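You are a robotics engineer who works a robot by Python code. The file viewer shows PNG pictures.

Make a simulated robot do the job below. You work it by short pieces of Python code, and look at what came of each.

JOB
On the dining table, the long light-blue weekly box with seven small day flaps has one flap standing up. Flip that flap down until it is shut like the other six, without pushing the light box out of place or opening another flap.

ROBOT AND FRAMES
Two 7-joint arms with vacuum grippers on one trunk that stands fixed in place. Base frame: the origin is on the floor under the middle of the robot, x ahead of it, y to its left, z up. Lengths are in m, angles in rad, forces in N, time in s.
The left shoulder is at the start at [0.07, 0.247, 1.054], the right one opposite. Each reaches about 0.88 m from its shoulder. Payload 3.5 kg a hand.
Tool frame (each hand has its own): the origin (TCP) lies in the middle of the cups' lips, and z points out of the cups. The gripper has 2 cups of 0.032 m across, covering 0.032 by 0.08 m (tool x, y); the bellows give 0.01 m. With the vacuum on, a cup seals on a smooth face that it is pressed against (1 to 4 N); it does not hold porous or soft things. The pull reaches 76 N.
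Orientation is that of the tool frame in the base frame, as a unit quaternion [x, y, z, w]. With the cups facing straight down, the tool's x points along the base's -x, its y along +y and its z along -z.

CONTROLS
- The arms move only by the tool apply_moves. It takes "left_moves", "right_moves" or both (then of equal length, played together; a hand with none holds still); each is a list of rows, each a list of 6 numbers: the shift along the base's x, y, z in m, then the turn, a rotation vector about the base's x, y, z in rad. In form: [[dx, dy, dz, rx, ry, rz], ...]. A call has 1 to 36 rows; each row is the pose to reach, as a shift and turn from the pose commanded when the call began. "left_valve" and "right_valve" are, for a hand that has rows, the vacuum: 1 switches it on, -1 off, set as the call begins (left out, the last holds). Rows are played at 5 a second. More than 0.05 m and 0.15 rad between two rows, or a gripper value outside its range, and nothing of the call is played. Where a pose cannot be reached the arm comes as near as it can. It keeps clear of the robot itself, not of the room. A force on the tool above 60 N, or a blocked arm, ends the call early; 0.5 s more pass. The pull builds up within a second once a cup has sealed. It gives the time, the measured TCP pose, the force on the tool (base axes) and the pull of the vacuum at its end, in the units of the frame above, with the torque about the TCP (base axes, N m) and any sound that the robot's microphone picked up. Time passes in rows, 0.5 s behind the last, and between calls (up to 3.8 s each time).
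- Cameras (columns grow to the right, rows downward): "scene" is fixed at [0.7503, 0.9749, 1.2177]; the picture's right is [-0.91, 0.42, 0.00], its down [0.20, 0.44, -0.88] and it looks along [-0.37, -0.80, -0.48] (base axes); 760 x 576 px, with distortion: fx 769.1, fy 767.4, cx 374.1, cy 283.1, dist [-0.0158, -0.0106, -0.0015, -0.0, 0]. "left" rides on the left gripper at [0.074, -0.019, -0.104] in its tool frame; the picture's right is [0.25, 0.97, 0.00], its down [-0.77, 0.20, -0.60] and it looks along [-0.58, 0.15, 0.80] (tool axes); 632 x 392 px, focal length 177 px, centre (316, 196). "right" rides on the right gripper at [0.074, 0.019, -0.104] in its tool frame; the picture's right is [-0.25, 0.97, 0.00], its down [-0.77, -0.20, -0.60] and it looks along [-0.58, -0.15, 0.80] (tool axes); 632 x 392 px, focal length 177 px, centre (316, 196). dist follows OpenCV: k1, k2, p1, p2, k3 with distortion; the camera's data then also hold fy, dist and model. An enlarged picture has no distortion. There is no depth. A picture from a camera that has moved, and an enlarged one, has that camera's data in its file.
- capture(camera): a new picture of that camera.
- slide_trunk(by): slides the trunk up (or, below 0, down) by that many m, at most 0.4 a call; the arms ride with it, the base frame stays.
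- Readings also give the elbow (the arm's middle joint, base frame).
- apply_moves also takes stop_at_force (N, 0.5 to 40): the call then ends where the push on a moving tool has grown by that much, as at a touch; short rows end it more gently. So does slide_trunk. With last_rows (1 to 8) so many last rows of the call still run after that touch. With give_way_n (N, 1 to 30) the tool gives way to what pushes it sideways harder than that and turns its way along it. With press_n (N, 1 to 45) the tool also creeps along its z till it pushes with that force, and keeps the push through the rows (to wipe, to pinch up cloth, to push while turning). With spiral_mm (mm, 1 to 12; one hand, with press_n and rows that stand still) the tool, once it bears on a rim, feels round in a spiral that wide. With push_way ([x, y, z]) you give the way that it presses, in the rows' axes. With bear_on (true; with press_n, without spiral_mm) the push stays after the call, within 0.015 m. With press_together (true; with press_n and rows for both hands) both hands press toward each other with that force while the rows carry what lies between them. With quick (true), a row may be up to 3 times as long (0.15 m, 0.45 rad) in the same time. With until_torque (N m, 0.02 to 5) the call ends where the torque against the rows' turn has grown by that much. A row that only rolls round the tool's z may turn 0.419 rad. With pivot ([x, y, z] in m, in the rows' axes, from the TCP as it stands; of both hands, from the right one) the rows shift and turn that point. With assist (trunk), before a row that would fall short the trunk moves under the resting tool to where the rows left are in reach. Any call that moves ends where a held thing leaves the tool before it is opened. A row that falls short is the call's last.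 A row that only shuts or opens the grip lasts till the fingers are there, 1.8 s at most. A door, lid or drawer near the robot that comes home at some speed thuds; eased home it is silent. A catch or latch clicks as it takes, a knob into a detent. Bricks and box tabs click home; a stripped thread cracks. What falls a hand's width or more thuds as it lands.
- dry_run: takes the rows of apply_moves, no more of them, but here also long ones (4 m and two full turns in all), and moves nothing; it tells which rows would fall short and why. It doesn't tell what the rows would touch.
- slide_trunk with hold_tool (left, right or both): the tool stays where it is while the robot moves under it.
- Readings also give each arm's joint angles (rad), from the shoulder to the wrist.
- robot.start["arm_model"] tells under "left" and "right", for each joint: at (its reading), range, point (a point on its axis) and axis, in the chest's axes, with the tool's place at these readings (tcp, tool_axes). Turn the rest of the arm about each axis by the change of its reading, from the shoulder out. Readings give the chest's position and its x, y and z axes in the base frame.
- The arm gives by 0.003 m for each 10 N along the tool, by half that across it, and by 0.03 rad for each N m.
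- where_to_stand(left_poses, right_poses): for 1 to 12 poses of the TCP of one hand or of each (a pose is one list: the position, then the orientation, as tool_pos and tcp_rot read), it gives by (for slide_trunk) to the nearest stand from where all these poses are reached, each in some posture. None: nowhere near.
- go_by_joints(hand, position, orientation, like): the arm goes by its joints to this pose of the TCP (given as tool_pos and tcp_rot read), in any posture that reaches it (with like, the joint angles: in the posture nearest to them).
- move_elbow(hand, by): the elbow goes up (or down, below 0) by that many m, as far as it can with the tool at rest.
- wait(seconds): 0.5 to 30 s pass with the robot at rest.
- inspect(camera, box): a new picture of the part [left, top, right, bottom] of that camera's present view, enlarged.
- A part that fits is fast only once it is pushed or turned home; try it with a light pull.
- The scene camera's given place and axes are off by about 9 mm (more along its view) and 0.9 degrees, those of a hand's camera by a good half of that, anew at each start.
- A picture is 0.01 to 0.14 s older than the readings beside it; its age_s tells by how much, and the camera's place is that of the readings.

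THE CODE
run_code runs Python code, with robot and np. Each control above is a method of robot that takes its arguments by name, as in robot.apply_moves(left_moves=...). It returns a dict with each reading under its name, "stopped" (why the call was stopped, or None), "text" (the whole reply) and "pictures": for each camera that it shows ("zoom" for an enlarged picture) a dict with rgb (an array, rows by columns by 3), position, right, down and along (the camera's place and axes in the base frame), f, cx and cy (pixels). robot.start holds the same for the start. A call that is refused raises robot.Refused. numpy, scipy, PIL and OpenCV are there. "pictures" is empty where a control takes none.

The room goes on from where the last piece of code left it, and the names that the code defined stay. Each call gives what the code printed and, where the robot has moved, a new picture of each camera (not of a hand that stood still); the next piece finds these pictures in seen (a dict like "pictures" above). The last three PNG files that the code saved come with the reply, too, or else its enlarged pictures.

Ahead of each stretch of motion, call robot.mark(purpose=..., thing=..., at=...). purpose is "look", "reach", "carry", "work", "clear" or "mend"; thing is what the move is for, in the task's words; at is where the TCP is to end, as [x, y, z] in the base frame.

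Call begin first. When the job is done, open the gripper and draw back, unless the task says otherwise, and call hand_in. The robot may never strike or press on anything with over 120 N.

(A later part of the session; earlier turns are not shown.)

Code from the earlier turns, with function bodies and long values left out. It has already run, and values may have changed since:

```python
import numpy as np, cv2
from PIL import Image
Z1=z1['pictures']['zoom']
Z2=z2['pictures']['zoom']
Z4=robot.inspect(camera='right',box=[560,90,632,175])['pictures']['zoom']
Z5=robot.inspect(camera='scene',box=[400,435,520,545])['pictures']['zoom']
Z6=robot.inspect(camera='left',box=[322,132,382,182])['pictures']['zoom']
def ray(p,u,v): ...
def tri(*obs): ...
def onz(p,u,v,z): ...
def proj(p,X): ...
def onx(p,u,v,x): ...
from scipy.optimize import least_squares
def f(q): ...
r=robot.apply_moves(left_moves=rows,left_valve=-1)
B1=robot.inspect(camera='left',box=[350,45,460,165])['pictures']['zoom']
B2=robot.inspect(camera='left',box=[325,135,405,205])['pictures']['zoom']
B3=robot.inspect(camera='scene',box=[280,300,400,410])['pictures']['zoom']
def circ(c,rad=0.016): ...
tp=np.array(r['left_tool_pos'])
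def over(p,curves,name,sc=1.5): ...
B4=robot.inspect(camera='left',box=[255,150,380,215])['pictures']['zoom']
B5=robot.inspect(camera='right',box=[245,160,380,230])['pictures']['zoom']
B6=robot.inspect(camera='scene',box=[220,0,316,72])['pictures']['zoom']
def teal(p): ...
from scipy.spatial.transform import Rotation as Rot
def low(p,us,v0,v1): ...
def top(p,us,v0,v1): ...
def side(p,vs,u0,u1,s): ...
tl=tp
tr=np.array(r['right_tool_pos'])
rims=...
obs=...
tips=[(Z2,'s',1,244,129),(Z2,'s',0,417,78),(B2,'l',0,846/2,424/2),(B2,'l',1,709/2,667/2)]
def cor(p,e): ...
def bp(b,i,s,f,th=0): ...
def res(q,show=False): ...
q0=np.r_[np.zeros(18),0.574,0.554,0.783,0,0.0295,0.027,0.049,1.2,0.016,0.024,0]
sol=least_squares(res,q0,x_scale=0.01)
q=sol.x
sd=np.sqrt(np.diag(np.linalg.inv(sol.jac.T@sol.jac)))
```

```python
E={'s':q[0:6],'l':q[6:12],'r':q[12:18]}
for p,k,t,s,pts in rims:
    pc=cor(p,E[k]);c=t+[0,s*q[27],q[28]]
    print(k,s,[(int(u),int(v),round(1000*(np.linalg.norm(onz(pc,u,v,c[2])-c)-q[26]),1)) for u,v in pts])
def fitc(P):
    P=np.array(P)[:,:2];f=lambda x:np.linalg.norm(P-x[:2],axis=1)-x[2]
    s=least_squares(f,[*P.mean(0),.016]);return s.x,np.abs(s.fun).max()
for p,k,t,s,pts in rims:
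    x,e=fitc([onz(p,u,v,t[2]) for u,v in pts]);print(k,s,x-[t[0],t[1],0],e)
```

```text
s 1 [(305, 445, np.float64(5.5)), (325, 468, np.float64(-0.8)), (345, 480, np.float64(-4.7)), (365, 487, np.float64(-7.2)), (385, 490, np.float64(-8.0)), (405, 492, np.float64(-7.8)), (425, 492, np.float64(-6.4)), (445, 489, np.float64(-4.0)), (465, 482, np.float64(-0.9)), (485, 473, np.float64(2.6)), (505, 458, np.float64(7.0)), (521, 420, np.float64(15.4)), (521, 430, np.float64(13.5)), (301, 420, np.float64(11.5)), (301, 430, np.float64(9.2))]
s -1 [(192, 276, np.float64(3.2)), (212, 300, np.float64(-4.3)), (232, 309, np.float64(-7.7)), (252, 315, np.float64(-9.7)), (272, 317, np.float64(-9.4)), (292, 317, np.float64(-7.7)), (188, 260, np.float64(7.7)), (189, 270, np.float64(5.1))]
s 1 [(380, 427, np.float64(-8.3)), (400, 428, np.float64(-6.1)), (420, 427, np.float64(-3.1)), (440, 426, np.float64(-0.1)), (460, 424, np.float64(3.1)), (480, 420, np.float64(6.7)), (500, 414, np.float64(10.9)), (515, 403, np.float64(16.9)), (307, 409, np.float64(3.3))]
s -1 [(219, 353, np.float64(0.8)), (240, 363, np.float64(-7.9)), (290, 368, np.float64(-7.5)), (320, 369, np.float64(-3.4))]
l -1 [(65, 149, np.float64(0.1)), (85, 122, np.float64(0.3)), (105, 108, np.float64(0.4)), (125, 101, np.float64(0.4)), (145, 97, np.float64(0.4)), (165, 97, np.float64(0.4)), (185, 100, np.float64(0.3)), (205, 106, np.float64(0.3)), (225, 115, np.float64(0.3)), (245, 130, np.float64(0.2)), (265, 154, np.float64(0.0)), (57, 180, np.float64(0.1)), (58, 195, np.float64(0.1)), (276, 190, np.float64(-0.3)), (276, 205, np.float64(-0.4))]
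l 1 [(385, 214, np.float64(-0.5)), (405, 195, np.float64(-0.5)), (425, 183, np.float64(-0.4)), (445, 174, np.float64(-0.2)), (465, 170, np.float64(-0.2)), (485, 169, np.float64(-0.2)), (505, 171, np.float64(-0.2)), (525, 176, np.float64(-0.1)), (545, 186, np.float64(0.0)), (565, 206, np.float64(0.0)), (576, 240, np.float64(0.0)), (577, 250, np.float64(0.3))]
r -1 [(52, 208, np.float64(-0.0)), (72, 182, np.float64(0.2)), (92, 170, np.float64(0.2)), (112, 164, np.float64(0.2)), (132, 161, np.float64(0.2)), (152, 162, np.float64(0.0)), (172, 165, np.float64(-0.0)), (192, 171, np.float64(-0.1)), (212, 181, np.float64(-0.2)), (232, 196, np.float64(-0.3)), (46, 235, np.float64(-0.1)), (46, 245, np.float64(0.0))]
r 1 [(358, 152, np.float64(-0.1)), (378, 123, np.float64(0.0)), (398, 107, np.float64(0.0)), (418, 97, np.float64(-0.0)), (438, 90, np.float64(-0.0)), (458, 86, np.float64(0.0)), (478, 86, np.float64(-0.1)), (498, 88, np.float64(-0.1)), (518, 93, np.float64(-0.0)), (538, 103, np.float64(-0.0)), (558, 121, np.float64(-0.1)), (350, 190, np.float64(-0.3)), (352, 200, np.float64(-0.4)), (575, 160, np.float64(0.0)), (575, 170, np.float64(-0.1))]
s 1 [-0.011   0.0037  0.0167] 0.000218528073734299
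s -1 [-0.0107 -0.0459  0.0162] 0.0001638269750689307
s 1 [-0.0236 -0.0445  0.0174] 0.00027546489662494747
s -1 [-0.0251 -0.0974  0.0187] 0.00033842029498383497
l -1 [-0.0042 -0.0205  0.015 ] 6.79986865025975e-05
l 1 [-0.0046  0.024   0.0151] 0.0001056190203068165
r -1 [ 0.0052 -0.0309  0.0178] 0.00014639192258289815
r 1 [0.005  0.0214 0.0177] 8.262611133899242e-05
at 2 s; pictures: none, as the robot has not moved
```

```python
cent=[]
for p,k,t,s,pts in rims:
    x,e=fitc([onz(p,u,v,t[2]) for u,v in pts]);cent.append((p,k,t,s,proj(p,[x[0],x[1],t[2]])))
nr=sum(len(a[4]) for a in rims)
def res2(q):
    E={'s':q[0:6],'l':q[6:12],'r':q[12:18]}
    o=list(res(q)[:-nr])
    for p,k,t,s,uv in cent: o+=list((proj(cor(p,E[k]),t+[0,s*q[27],q[28]])-uv)/1.5)
    return np.array(o)
s2=least_squares(res2,q0,x_scale=0.01);res(s2.x,True);print(s2.x[:18].reshape(3,6),s2.x[18:])
sol=least_squares(res,s2.x,x_scale=0.01);q=sol.x;res(q,True)
sd=np.sqrt(np.diag(np.linalg.inv(sol.jac.T@sol.jac)))
print(q[:18].reshape(3,6));print(q[18:],'\n',sd[18:],np.degrees(q[25]))
E={'s':q[0:6],'l':q[6:12],'r':q[12:18]};b=q[18:26]
for n,o in {'front wall top':[(Z5,'s',545,243),(B1,'l',421,73)],'back wall top':[(Z5,'s',414,85),(B1,'l',292,29)],'front bottom':[(Z5,'s',535,339),(Z6,'l',398,85)],'back bottom':[(B1,'l',268,31),(Z6,'l',277,57)]}.items():
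    print(n,tri(*[(cor(p,E[k]),u,v) for p,k,u,v in o]))
print([bp(b,3,s,f,t) for s in (0,1) for f,t in ((0,0),(1,0),(1,b[7]))])
```

```text
[0.9, 0.47, 0.34, 0.82]
[[ 0.0009  0.0086 -0.0021 -0.008  -0.0042  0.0054]
 [-0.0017  0.0028 -0.0087 -0.0049 -0.0092  0.0089]
 [ 0.0026 -0.0036  0.0061  0.0082  0.0024  0.0039]] [ 0.5803  0.5594  0.7723 -0.002   0.0297  0.0273  0.0496  1.2276  0.016
  0.0241  0.    ]
[0.88, 0.47, 0.32, 0.17]
[[ 0.0007  0.0086 -0.003  -0.0081 -0.0045  0.0041]
 [-0.0018  0.0029 -0.0086 -0.0046 -0.009   0.008 ]
 [ 0.0026 -0.0038  0.0063  0.0066  0.0025  0.0034]]
[ 0.5805  0.5595  0.7719 -0.0008  0.0297  0.0273  0.0497  1.228   0.0164
  0.0241  0.    ] 
 [0.0003 0.0004 0.0011 0.0026 0.0001 0.0002 0.0002 0.0099 0.0001 0.0002
 0.0009] 70.3615175217774
front wall top (array([0.4755, 0.5994, 0.7698]), [0.0, 0.0])
back wall top (array([0.4754, 0.5594, 0.7697]), [0.0001, 0.0001])
front bottom (array([0.4754, 0.5991, 0.7491]), [0.0001, 0.0001])
back bottom (array([0.4756, 0.5594, 0.7504]), [0.0001, 0.0001])
[array([0.5668, 0.5595, 0.7719]), array([0.5669, 0.6092, 0.7719]), array([0.5668, 0.5762, 0.8187]), array([0.5941, 0.5595, 0.7719]), array([0.5942, 0.6091, 0.7719]), array([0.5941, 0.5762, 0.8187])]
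at 2 s; pictures: none, as the robot has not moved
```

```python
H=np.array([0.5605,0.7712]);X=0.5805
def tcp(th,rr): return np.array([X,H[0]+rr*np.cos(np.radians(th))-0.040,H[1]+rr*np.sin(np.radians(th))])
cur=np.array(r['left_tool_pos'])
way=[np.array([0.576,0.513,0.850]),np.array([0.579,0.515,0.835]),np.array([X,0.518,0.821]),np.array([X,0.523,0.8135])]
way+=[tcp(t,rr) for t,rr in [(79,.041),(72,.041),(65,.0405),(58,.040),(51,.039),(44,.038),(37,.0372),(30,.0365),(23,.0358),(17,.0353),(13,.035)]]
print(np.array(way))
robot.mark(purpose='work',thing='the standing flap of the weekly box',at=way[-1].tolist())
r=robot.apply_moves(left_moves=[list(w-cur)+[0,0,0] for w in way])
print(r['text'])
C1=robot.inspect(camera='scene',box=[200,420,520,576])['pictures']['zoom']
C2=robot.inspect(camera='left',box=[270,60,470,240])['pictures']['zoom']
lids=[[bp(b,i,s,f) for s,f in ((0,0),(0,1),(1,1),(1,0),(0,0))] for i in range(7)]
over(cor(C1,E['s']),lids,'c1.png');over(cor(C2,E['l']),lids,'c2.png',2)
```

```text
[[0.576  0.513  0.85  ]
 [0.579  0.515  0.835 ]
 [0.5805 0.518  0.821 ]
 [0.5805 0.523  0.8135]
 [0.5805 0.5283 0.8114]
 [0.5805 0.5332 0.8102]
 [0.5805 0.5376 0.8079]
 [0.5805 0.5417 0.8051]
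 [0.5805 0.545  0.8015]
 [0.5805 0.5478 0.7976]
 [0.5805 0.5502 0.7936]
 [0.5805 0.5521 0.7894]
 [0.5805 0.5535 0.7852]
 [0.5805 0.5543 0.7815]
 [0.5805 0.5546 0.7791]]
time_s: 5.8
left_tool_pos: [0.5805, 0.553, 0.7788]
left_tcp_rot: [0.001, 1.0, 0.001, -0.001]
left_contact_force: [0.5, -0.5, -0.3]
left_torque: [0.05, -0.01, -0.01]
left_pull: 0.1
left_joint angles: [1.963, 0.326, -0.654, 1.152, -0.667, -0.721, -0.08]
left_elbow: [0.3865, 0.3794, 1.1597]
right_tool_pos: [0.459, 0.0106, 0.9987]
right_tcp_rot: [0.001, 1.0, 0.0, 0.0]
right_contact_force: [0.3, 0.7, 0.0]
right_torque: [0.02, -0.02, 0.0]
right_pull: 0.0
right_joint angles: [2.676, -0.124, 0.73, 1.763, 0.365, -0.915, 0.419]
right_elbow: [0.2492, -0.1847, 1.3565]
left joints allow a turn about the tool's z of: [3.491, -4.538]
trunk travel left (down, up): [-0.55, 0.29]
chest position: [0.0003, 0.0003, 1.0545]
chest axes: [[1.0, 0.0, -0.0001], [0.0, 1.0, -0.0001], [0.0001, 0.0001, 1.0]]
at 6 s; pictures: scene, left, c1.png, c2.png
```

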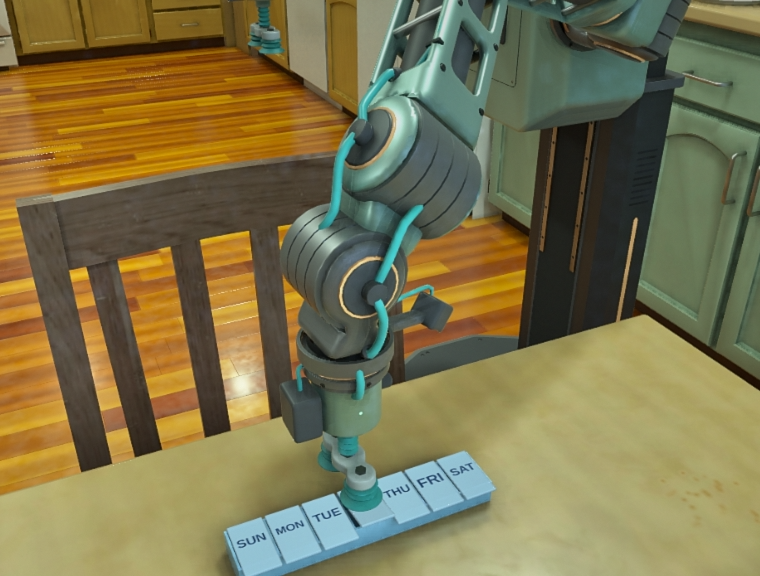

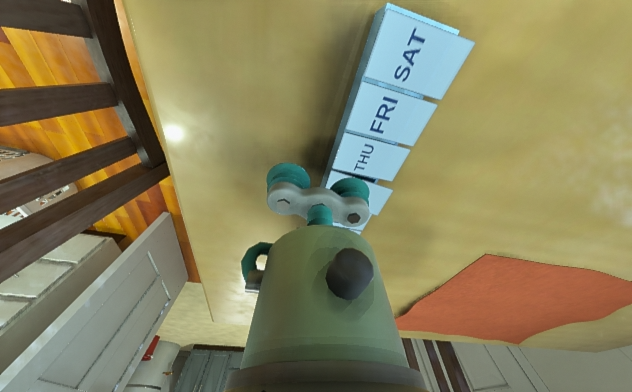

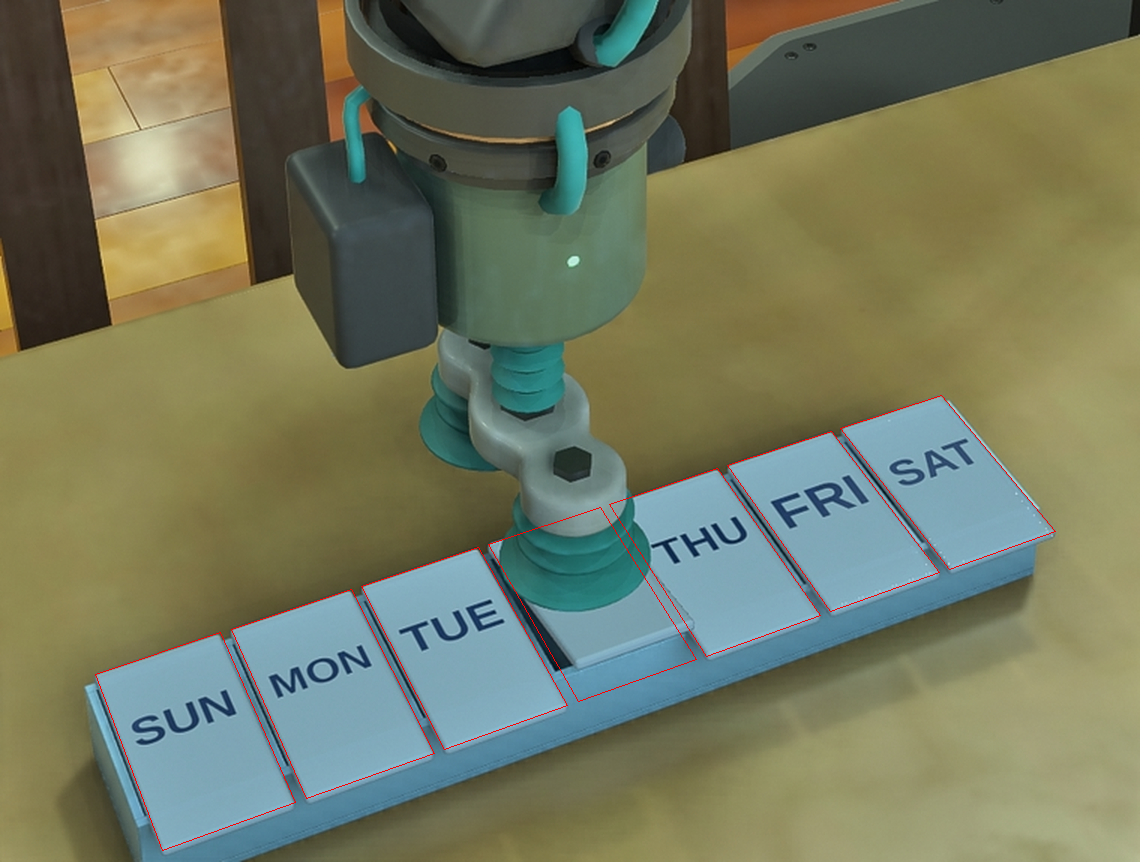

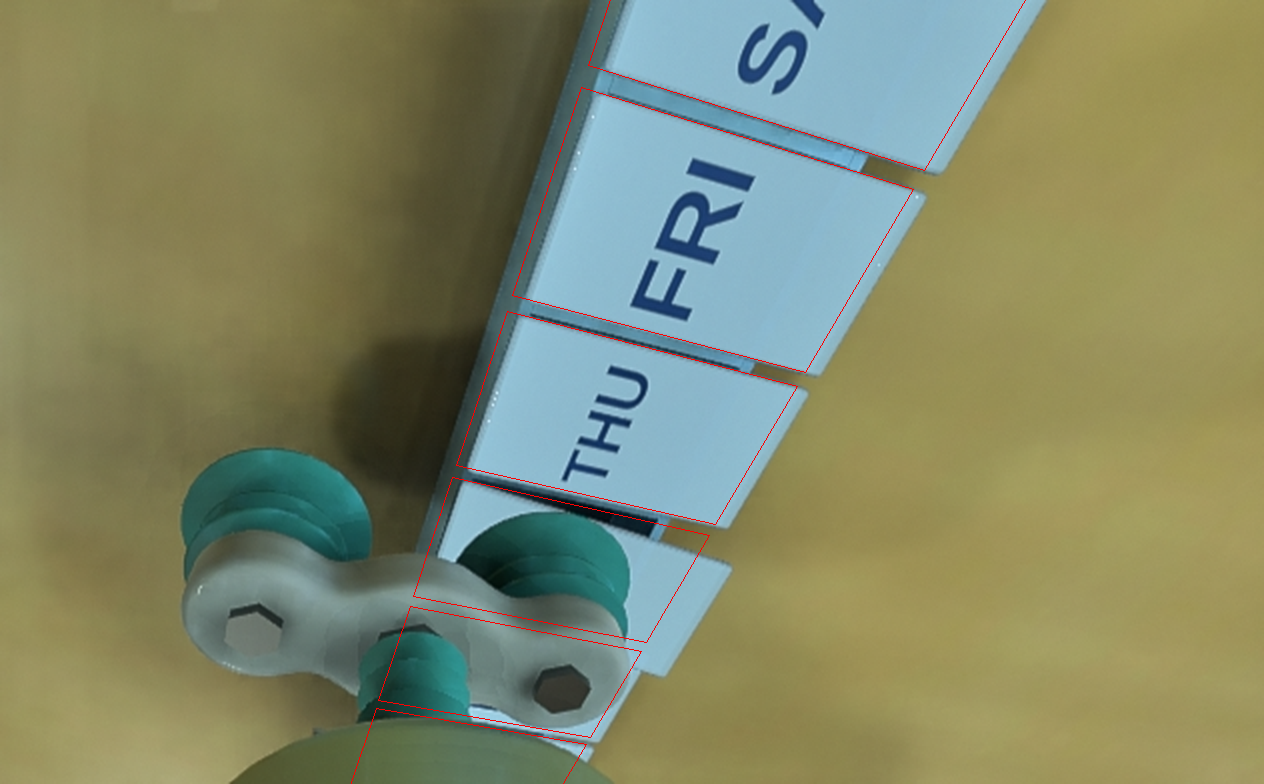

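```python
robot.mark(purpose='work',thing='the standing flap of the weekly box',at=[0.5805,0.554,0.767])
r=robot.apply_moves(left_moves=[[0,0,-d,0,0,0] for d in (0.002,0.004,0.006,0.0075,0.009,0.0105,0.012,0.0135,0.015,0.0165,0.018)],stop_at_force=6)
print(r['stopped']);print(r['text'])
C1=robot.inspect(camera='scene',box=[300,455,430,565])['pictures']['zoom']
C2=robot.inspect(camera='left',box=[270,60,470,240])['pictures']['zoom']
over(cor(C1,E['s']),lids,'c1.png');over(cor(C2,E['l']),[],'c2.png',2)
```

```text
None
time_s: 8.6
left_tool_pos: [0.5801, 0.5545, 0.7629]
left_tcp_rot: [0.001, 1.0, 0.002, 0.0]
left_contact_force: [1.0, -1.2, 4.2]
left_torque: [0.08, 0.02, 0.0]
left_pull: 0.0
left_joint angles: [1.929, 0.333, -0.641, 1.138, -0.656, -0.7, -0.08]
left_elbow: [0.388, 0.3839, 1.1439]
right_tool_pos: [0.4586, 0.0102, 0.9988]
right_tcp_rot: [0.001, 1.0, 0.0, 0.0]
right_contact_force: [-0.2, 0.0, 0.8]
right_torque: [-0.02, 0.01, -0.02]
right_pull: 0.1
right_joint angles: [2.676, -0.124, 0.73, 1.763, 0.363, -0.915, 0.419]
right_elbow: [0.2492, -0.1847, 1.3565]
left joints allow a turn about the tool's z of: [3.491, -4.538]
trunk travel left (down, up): [-0.55, 0.29]
chest position: [-0.0, -0.0001, 1.0545]
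chest axes: [[1.0, 0.0, 0.0003], [0.0, 1.0, 0.0003], [-0.0003, -0.0003, 1.0]]
heard: thud
at 9 s; pictures: scene, left, c1.png, c2.png
```

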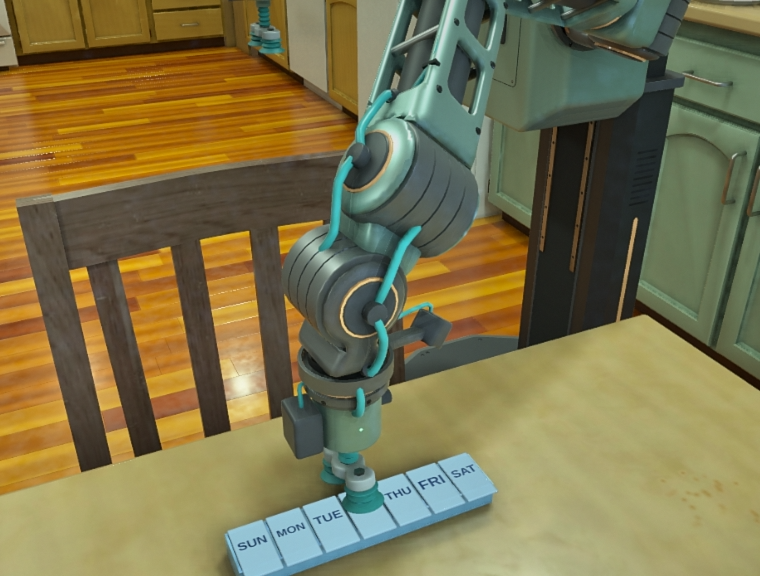

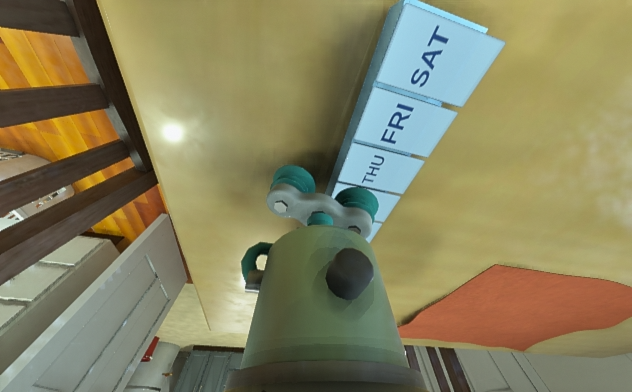

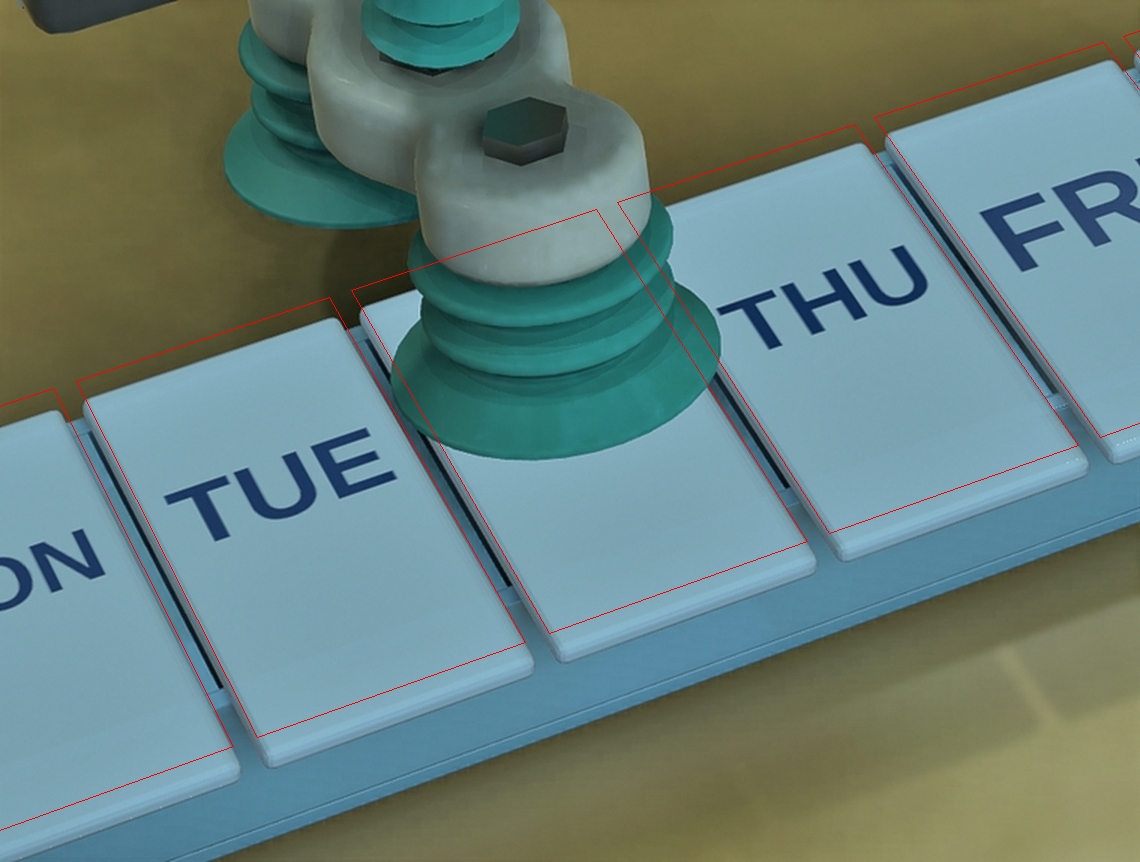

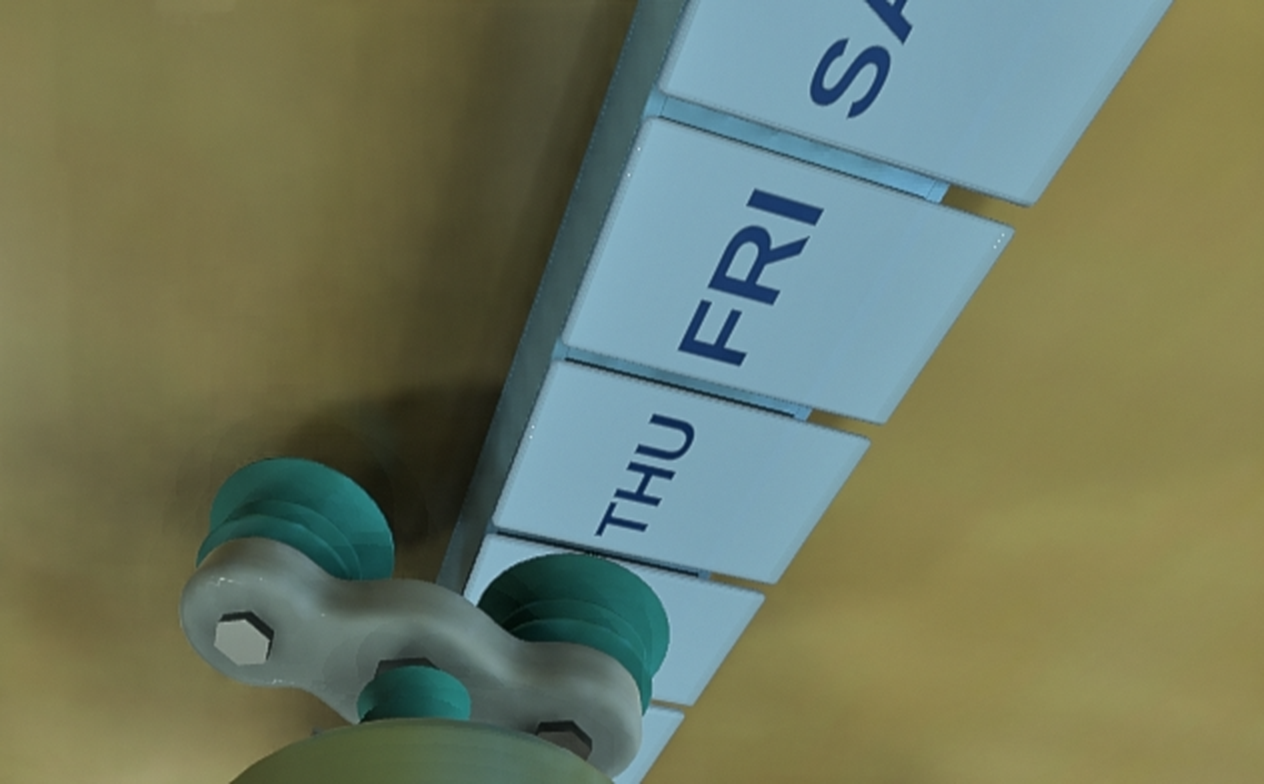

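```python
D1=robot.inspect(camera='scene',box=[315,485,425,565])['pictures']['zoom']
D2=robot.inspect(camera='left',box=[355,150,445,245])['pictures']['zoom']
over(D1,[],'d1.png',2);over(D2,[],'d2.png',2)
```

```text
at 9 s; pictures: d1.png, d2.png
```

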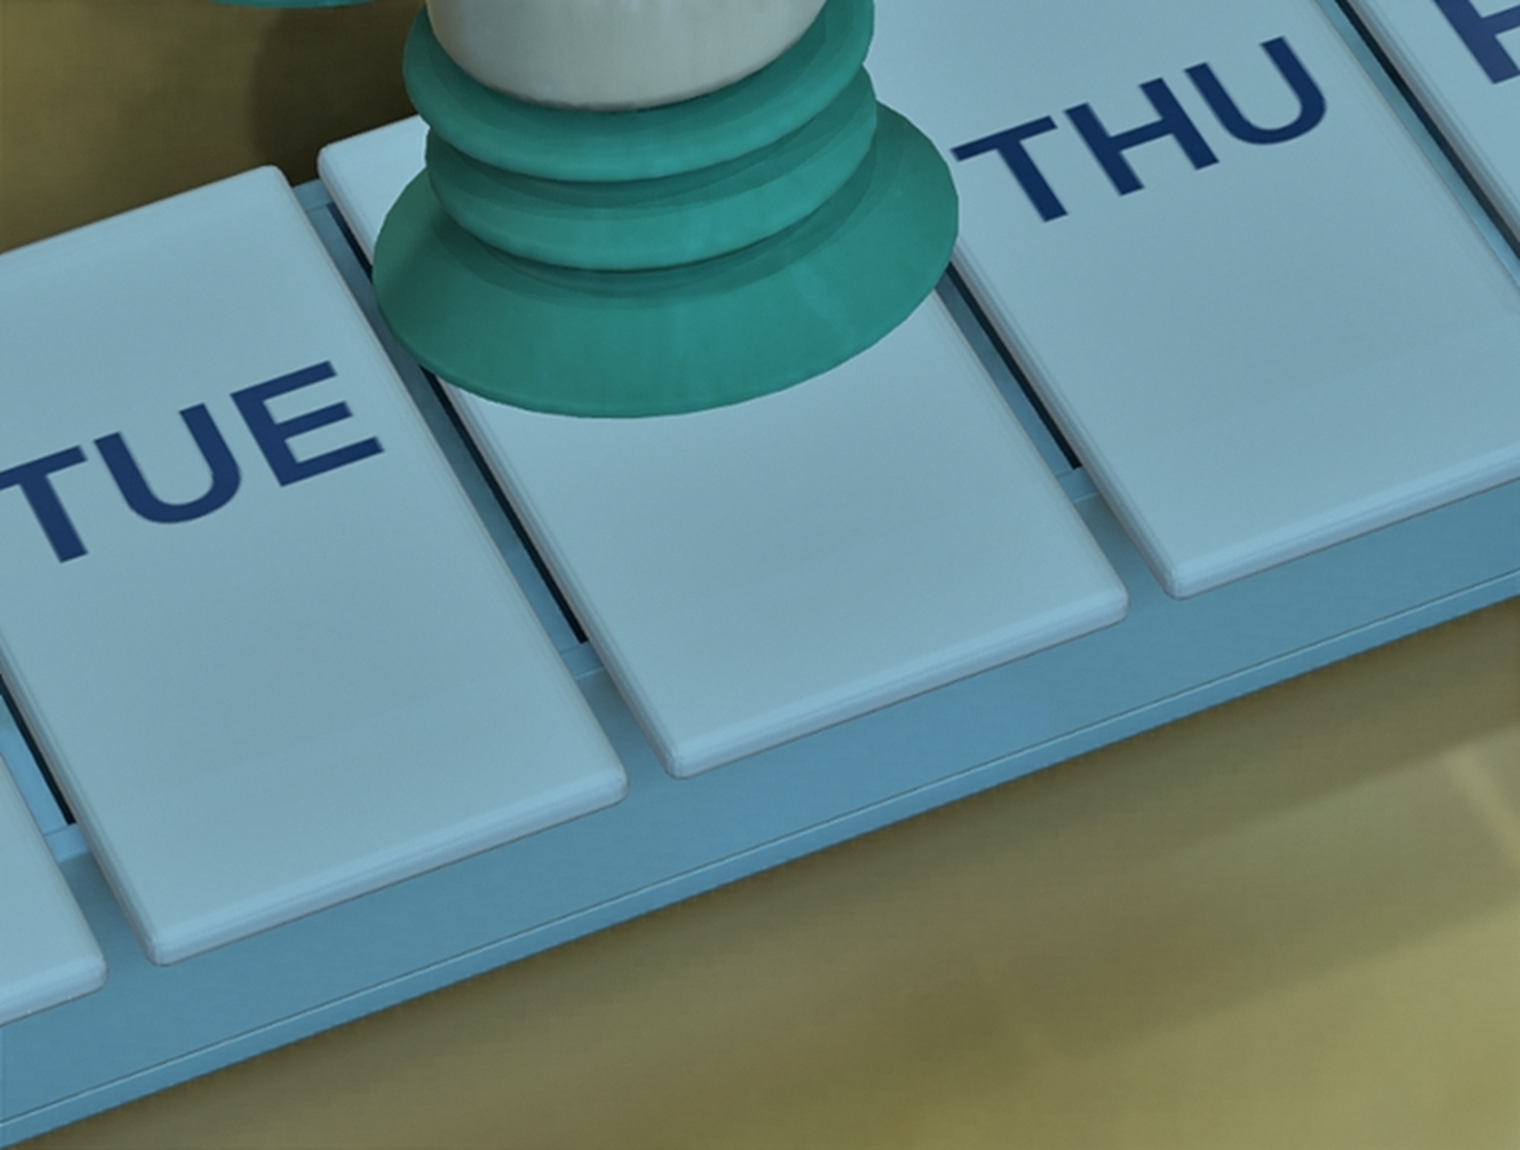

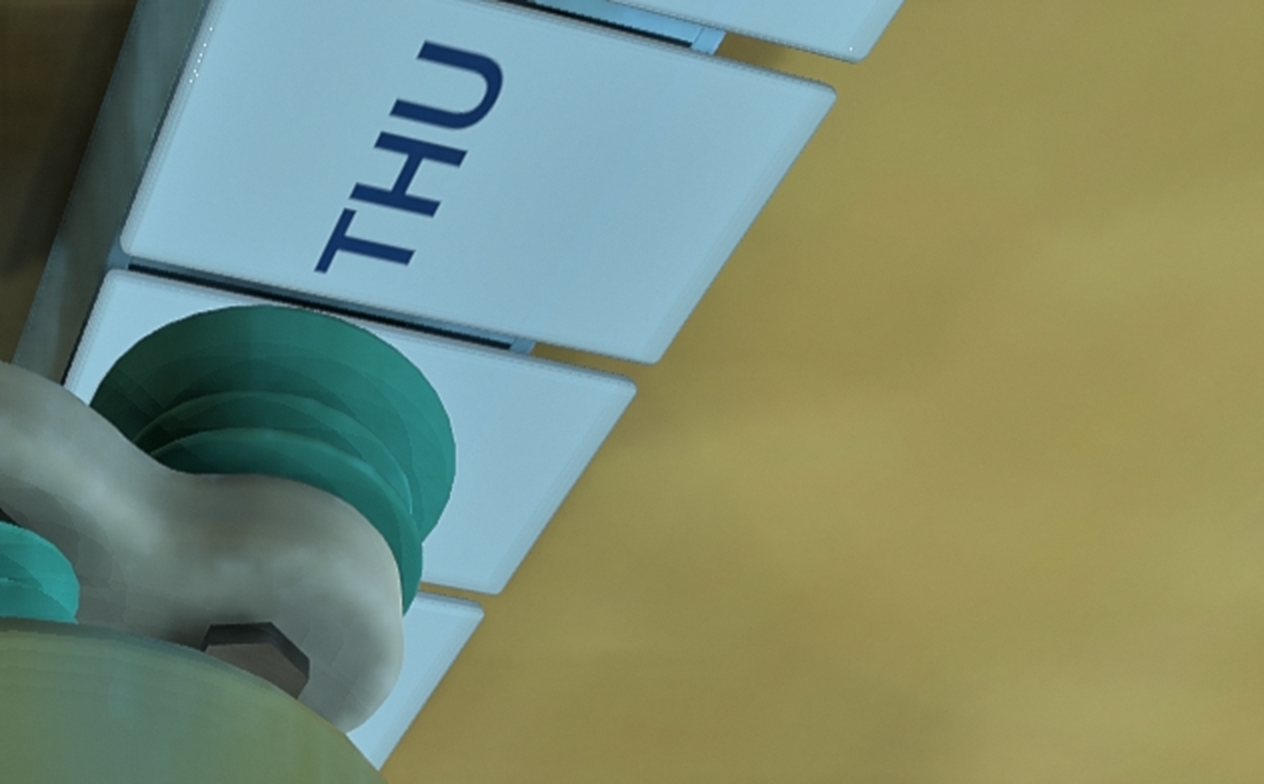

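```python
cur=np.array(r['left_tool_pos'])
rows=[[0,0,0.005],[0,0,0.013],[0,0,0.028],[-0.002,-0.003,0.052],[-0.008,-0.012,0.082],[-0.016,-0.024,0.110],[-0.023,-0.034,0.130],[-0.026,-0.038,0.138]]
robot.mark(purpose='clear',thing='the weekly box',at=(cur+rows[-1]).tolist())
r=robot.apply_moves(left_moves=[a+[0,0,0] for a in rows],left_valve=-1)
print(r['text'])
F1=robot.inspect(camera='scene',box=[200,420,520,576])['pictures']['zoom']
F2=robot.inspect(camera='scene',box=[315,485,425,565])['pictures']['zoom']
F3=robot.inspect(camera='left',box=[320,80,430,200])['pictures']['zoom']
over(cor(F1,E['s']),lids,'f1.png');over(F2,[],'f2.png',2);over(F3,[],'f3.png',2)
```

```text
time_s: 10.6
left_tool_pos: [0.554, 0.5176, 0.8988]
left_tcp_rot: [0.001, 1.0, 0.001, 0.0]
left_contact_force: [0.5, 0.0, 1.0]
left_torque: [0.03, 0.02, 0.0]
left_pull: 0.0
left_joint angles: [2.243, 0.166, -0.784, 1.405, -0.745, -0.789, -0.072]
left_elbow: [0.3545, 0.3298, 1.254]
right_tool_pos: [0.4591, 0.0108, 0.9986]
right_tcp_rot: [0.0, 1.0, 0.0, 0.0]
right_contact_force: [0.1, 0.1, -0.4]
right_torque: [0.0, -0.01, -0.04]
right_pull: 0.1
right_joint angles: [2.676, -0.124, 0.73, 1.763, 0.365, -0.916, 0.419]
right_elbow: [0.2492, -0.1847, 1.3565]
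left joints allow a turn about the tool's z of: [3.316, -4.189]
trunk travel left (down, up): [-0.55, 0.29]
chest position: [0.0005, -0.0, 1.0543]
chest axes: [[1.0, 0.0, -0.0002], [0.0, 1.0, -0.0003], [0.0002, 0.0003, 1.0]]
at 11 s; pictures: scene, left, f1.png, f2.png, f3.png
```

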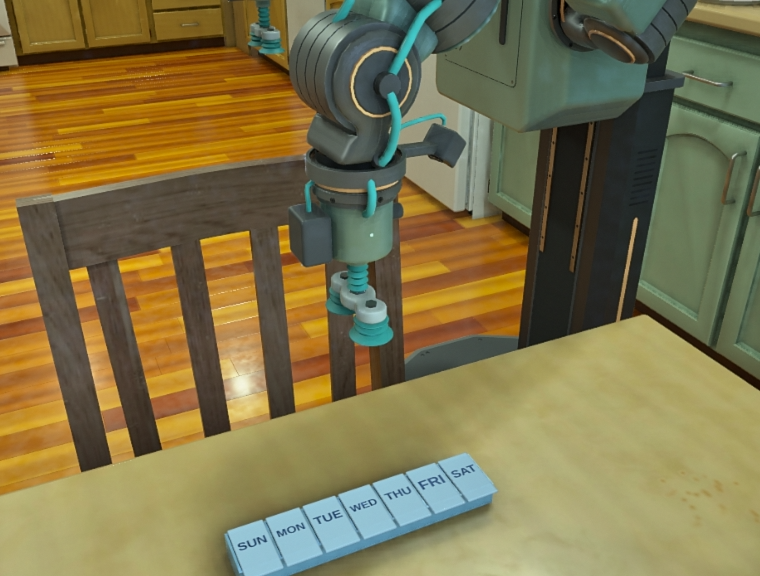

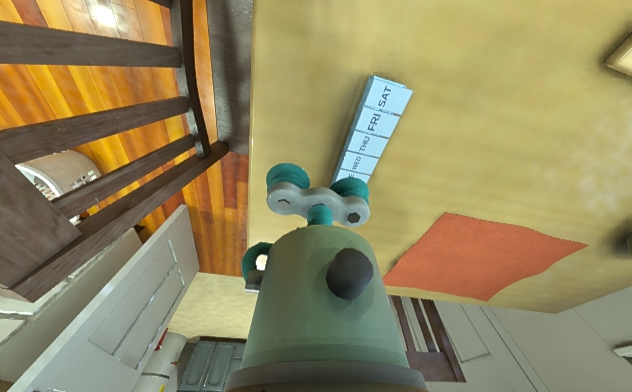

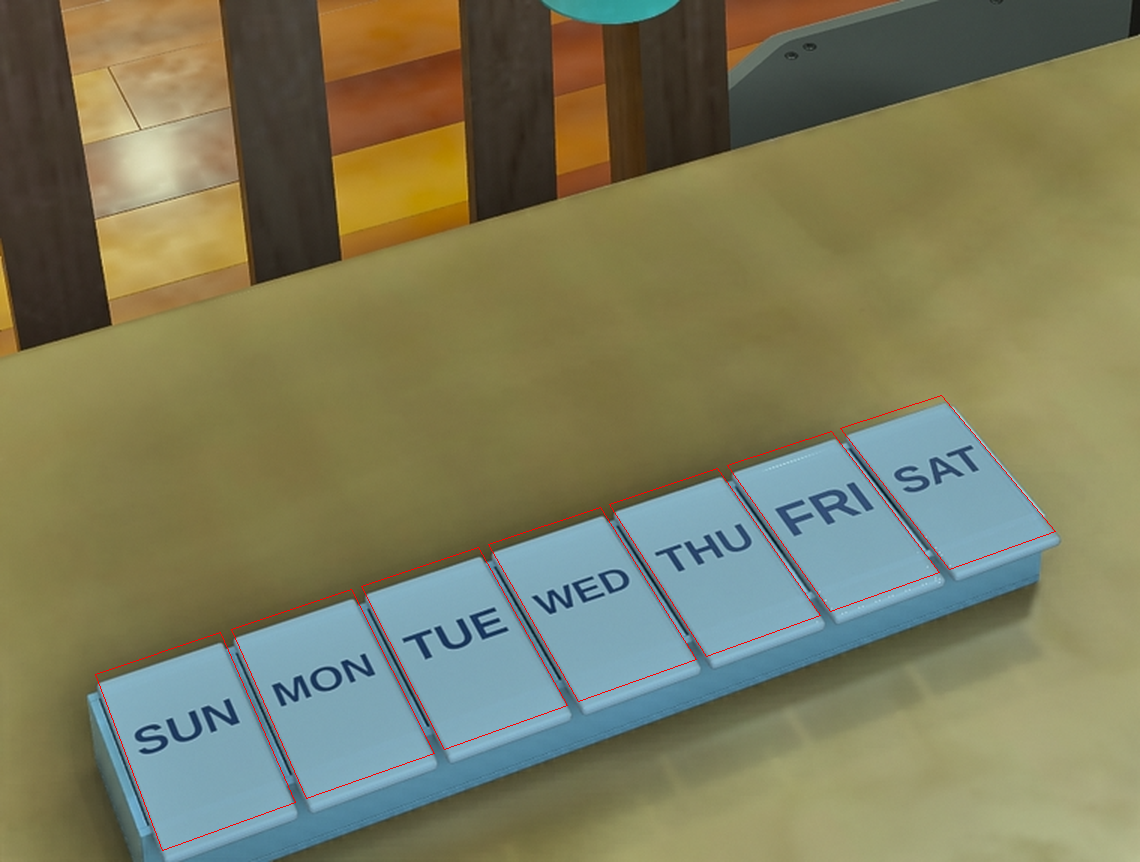

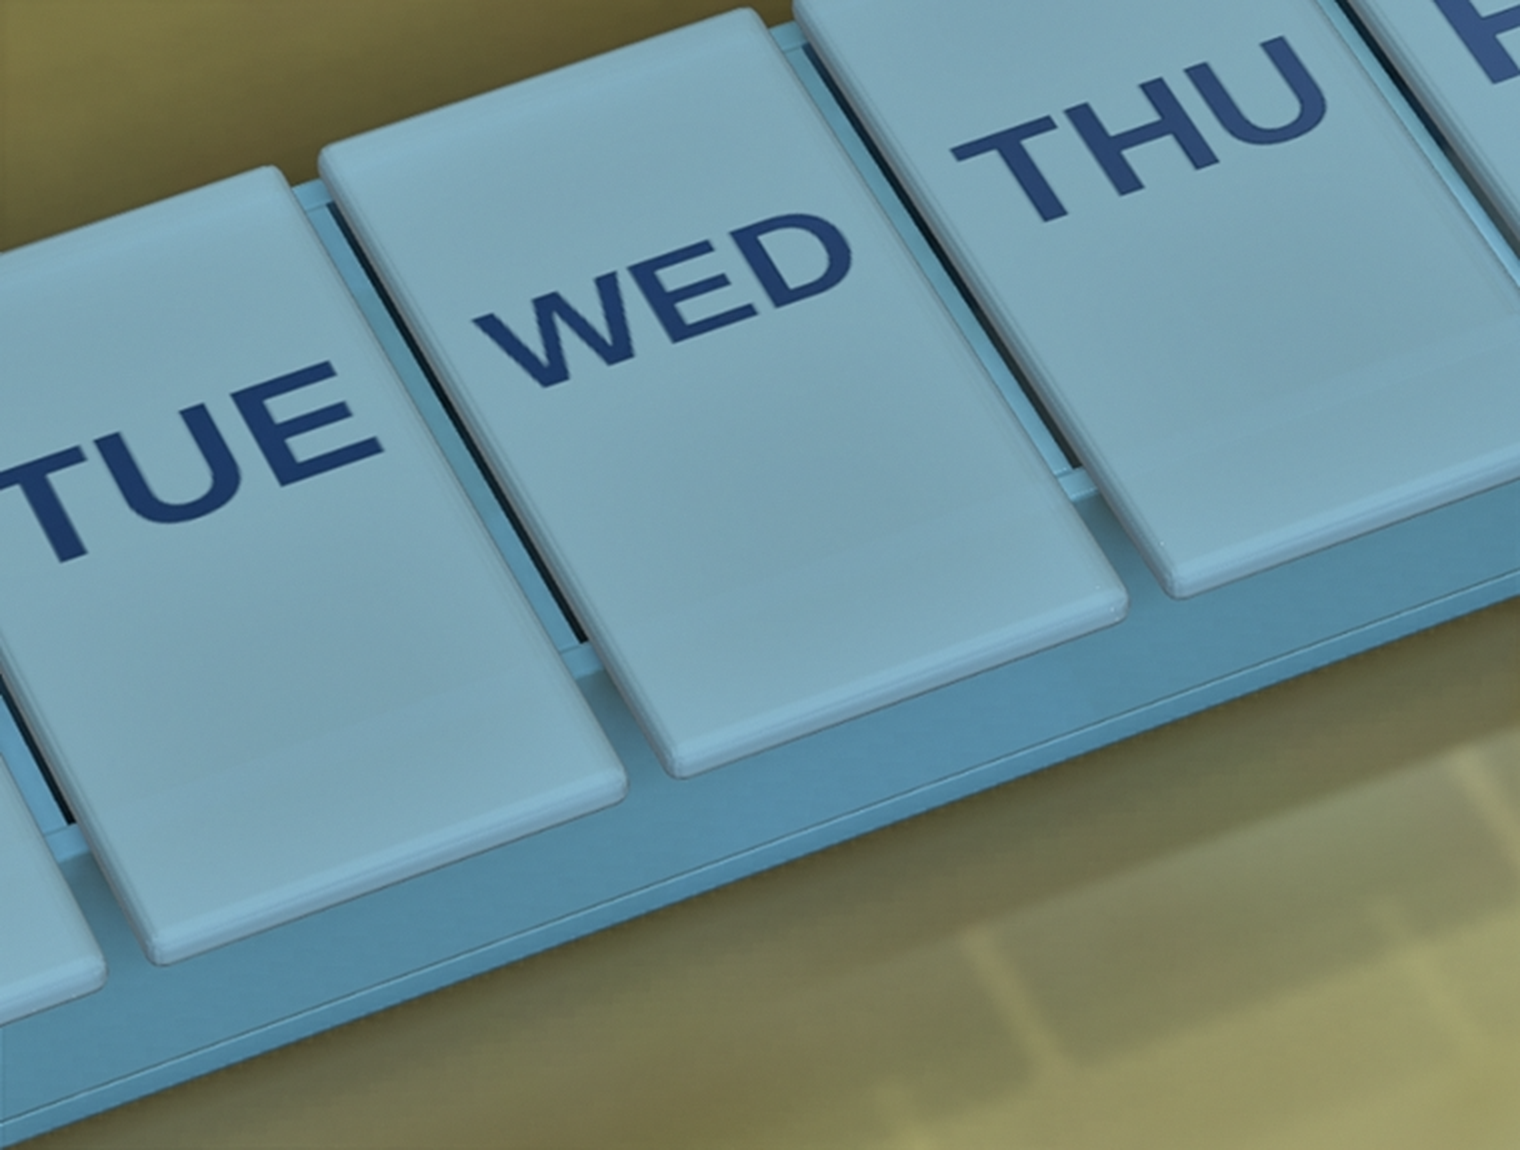

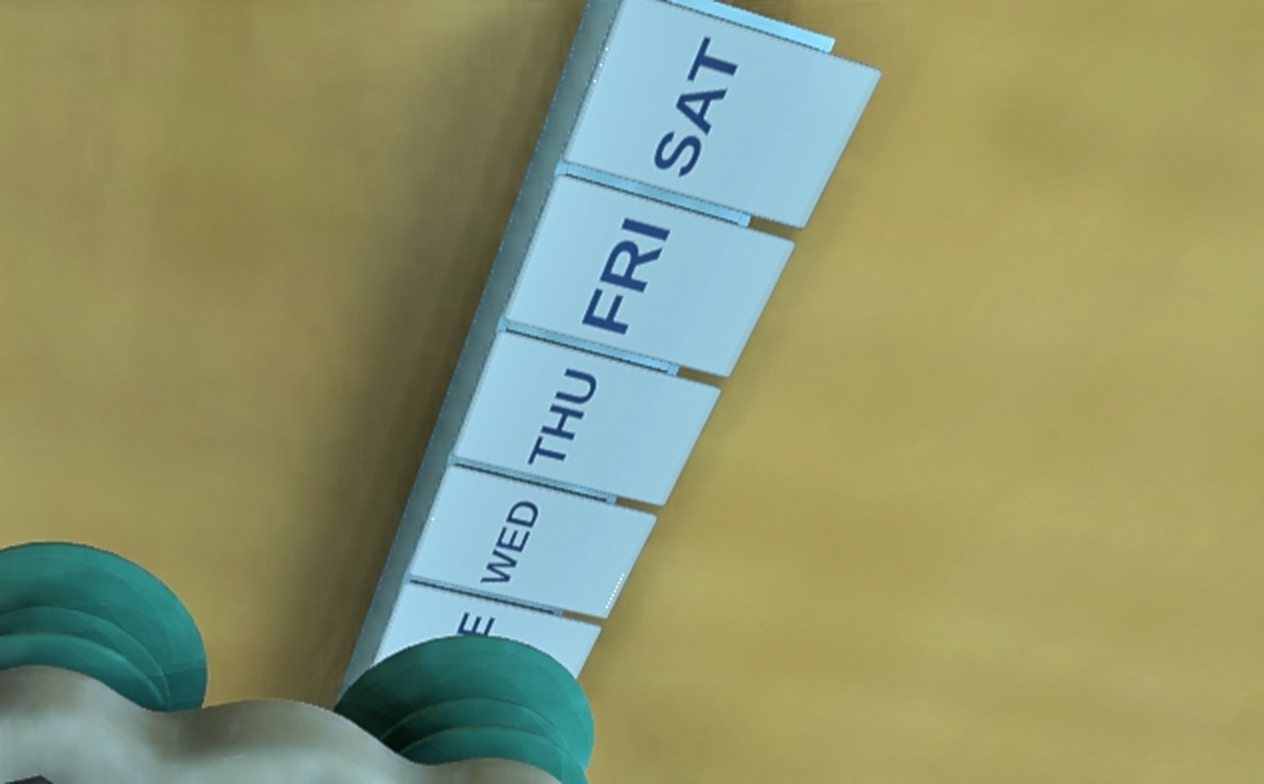

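Request:
hand_in()

```text
Handed in.
```

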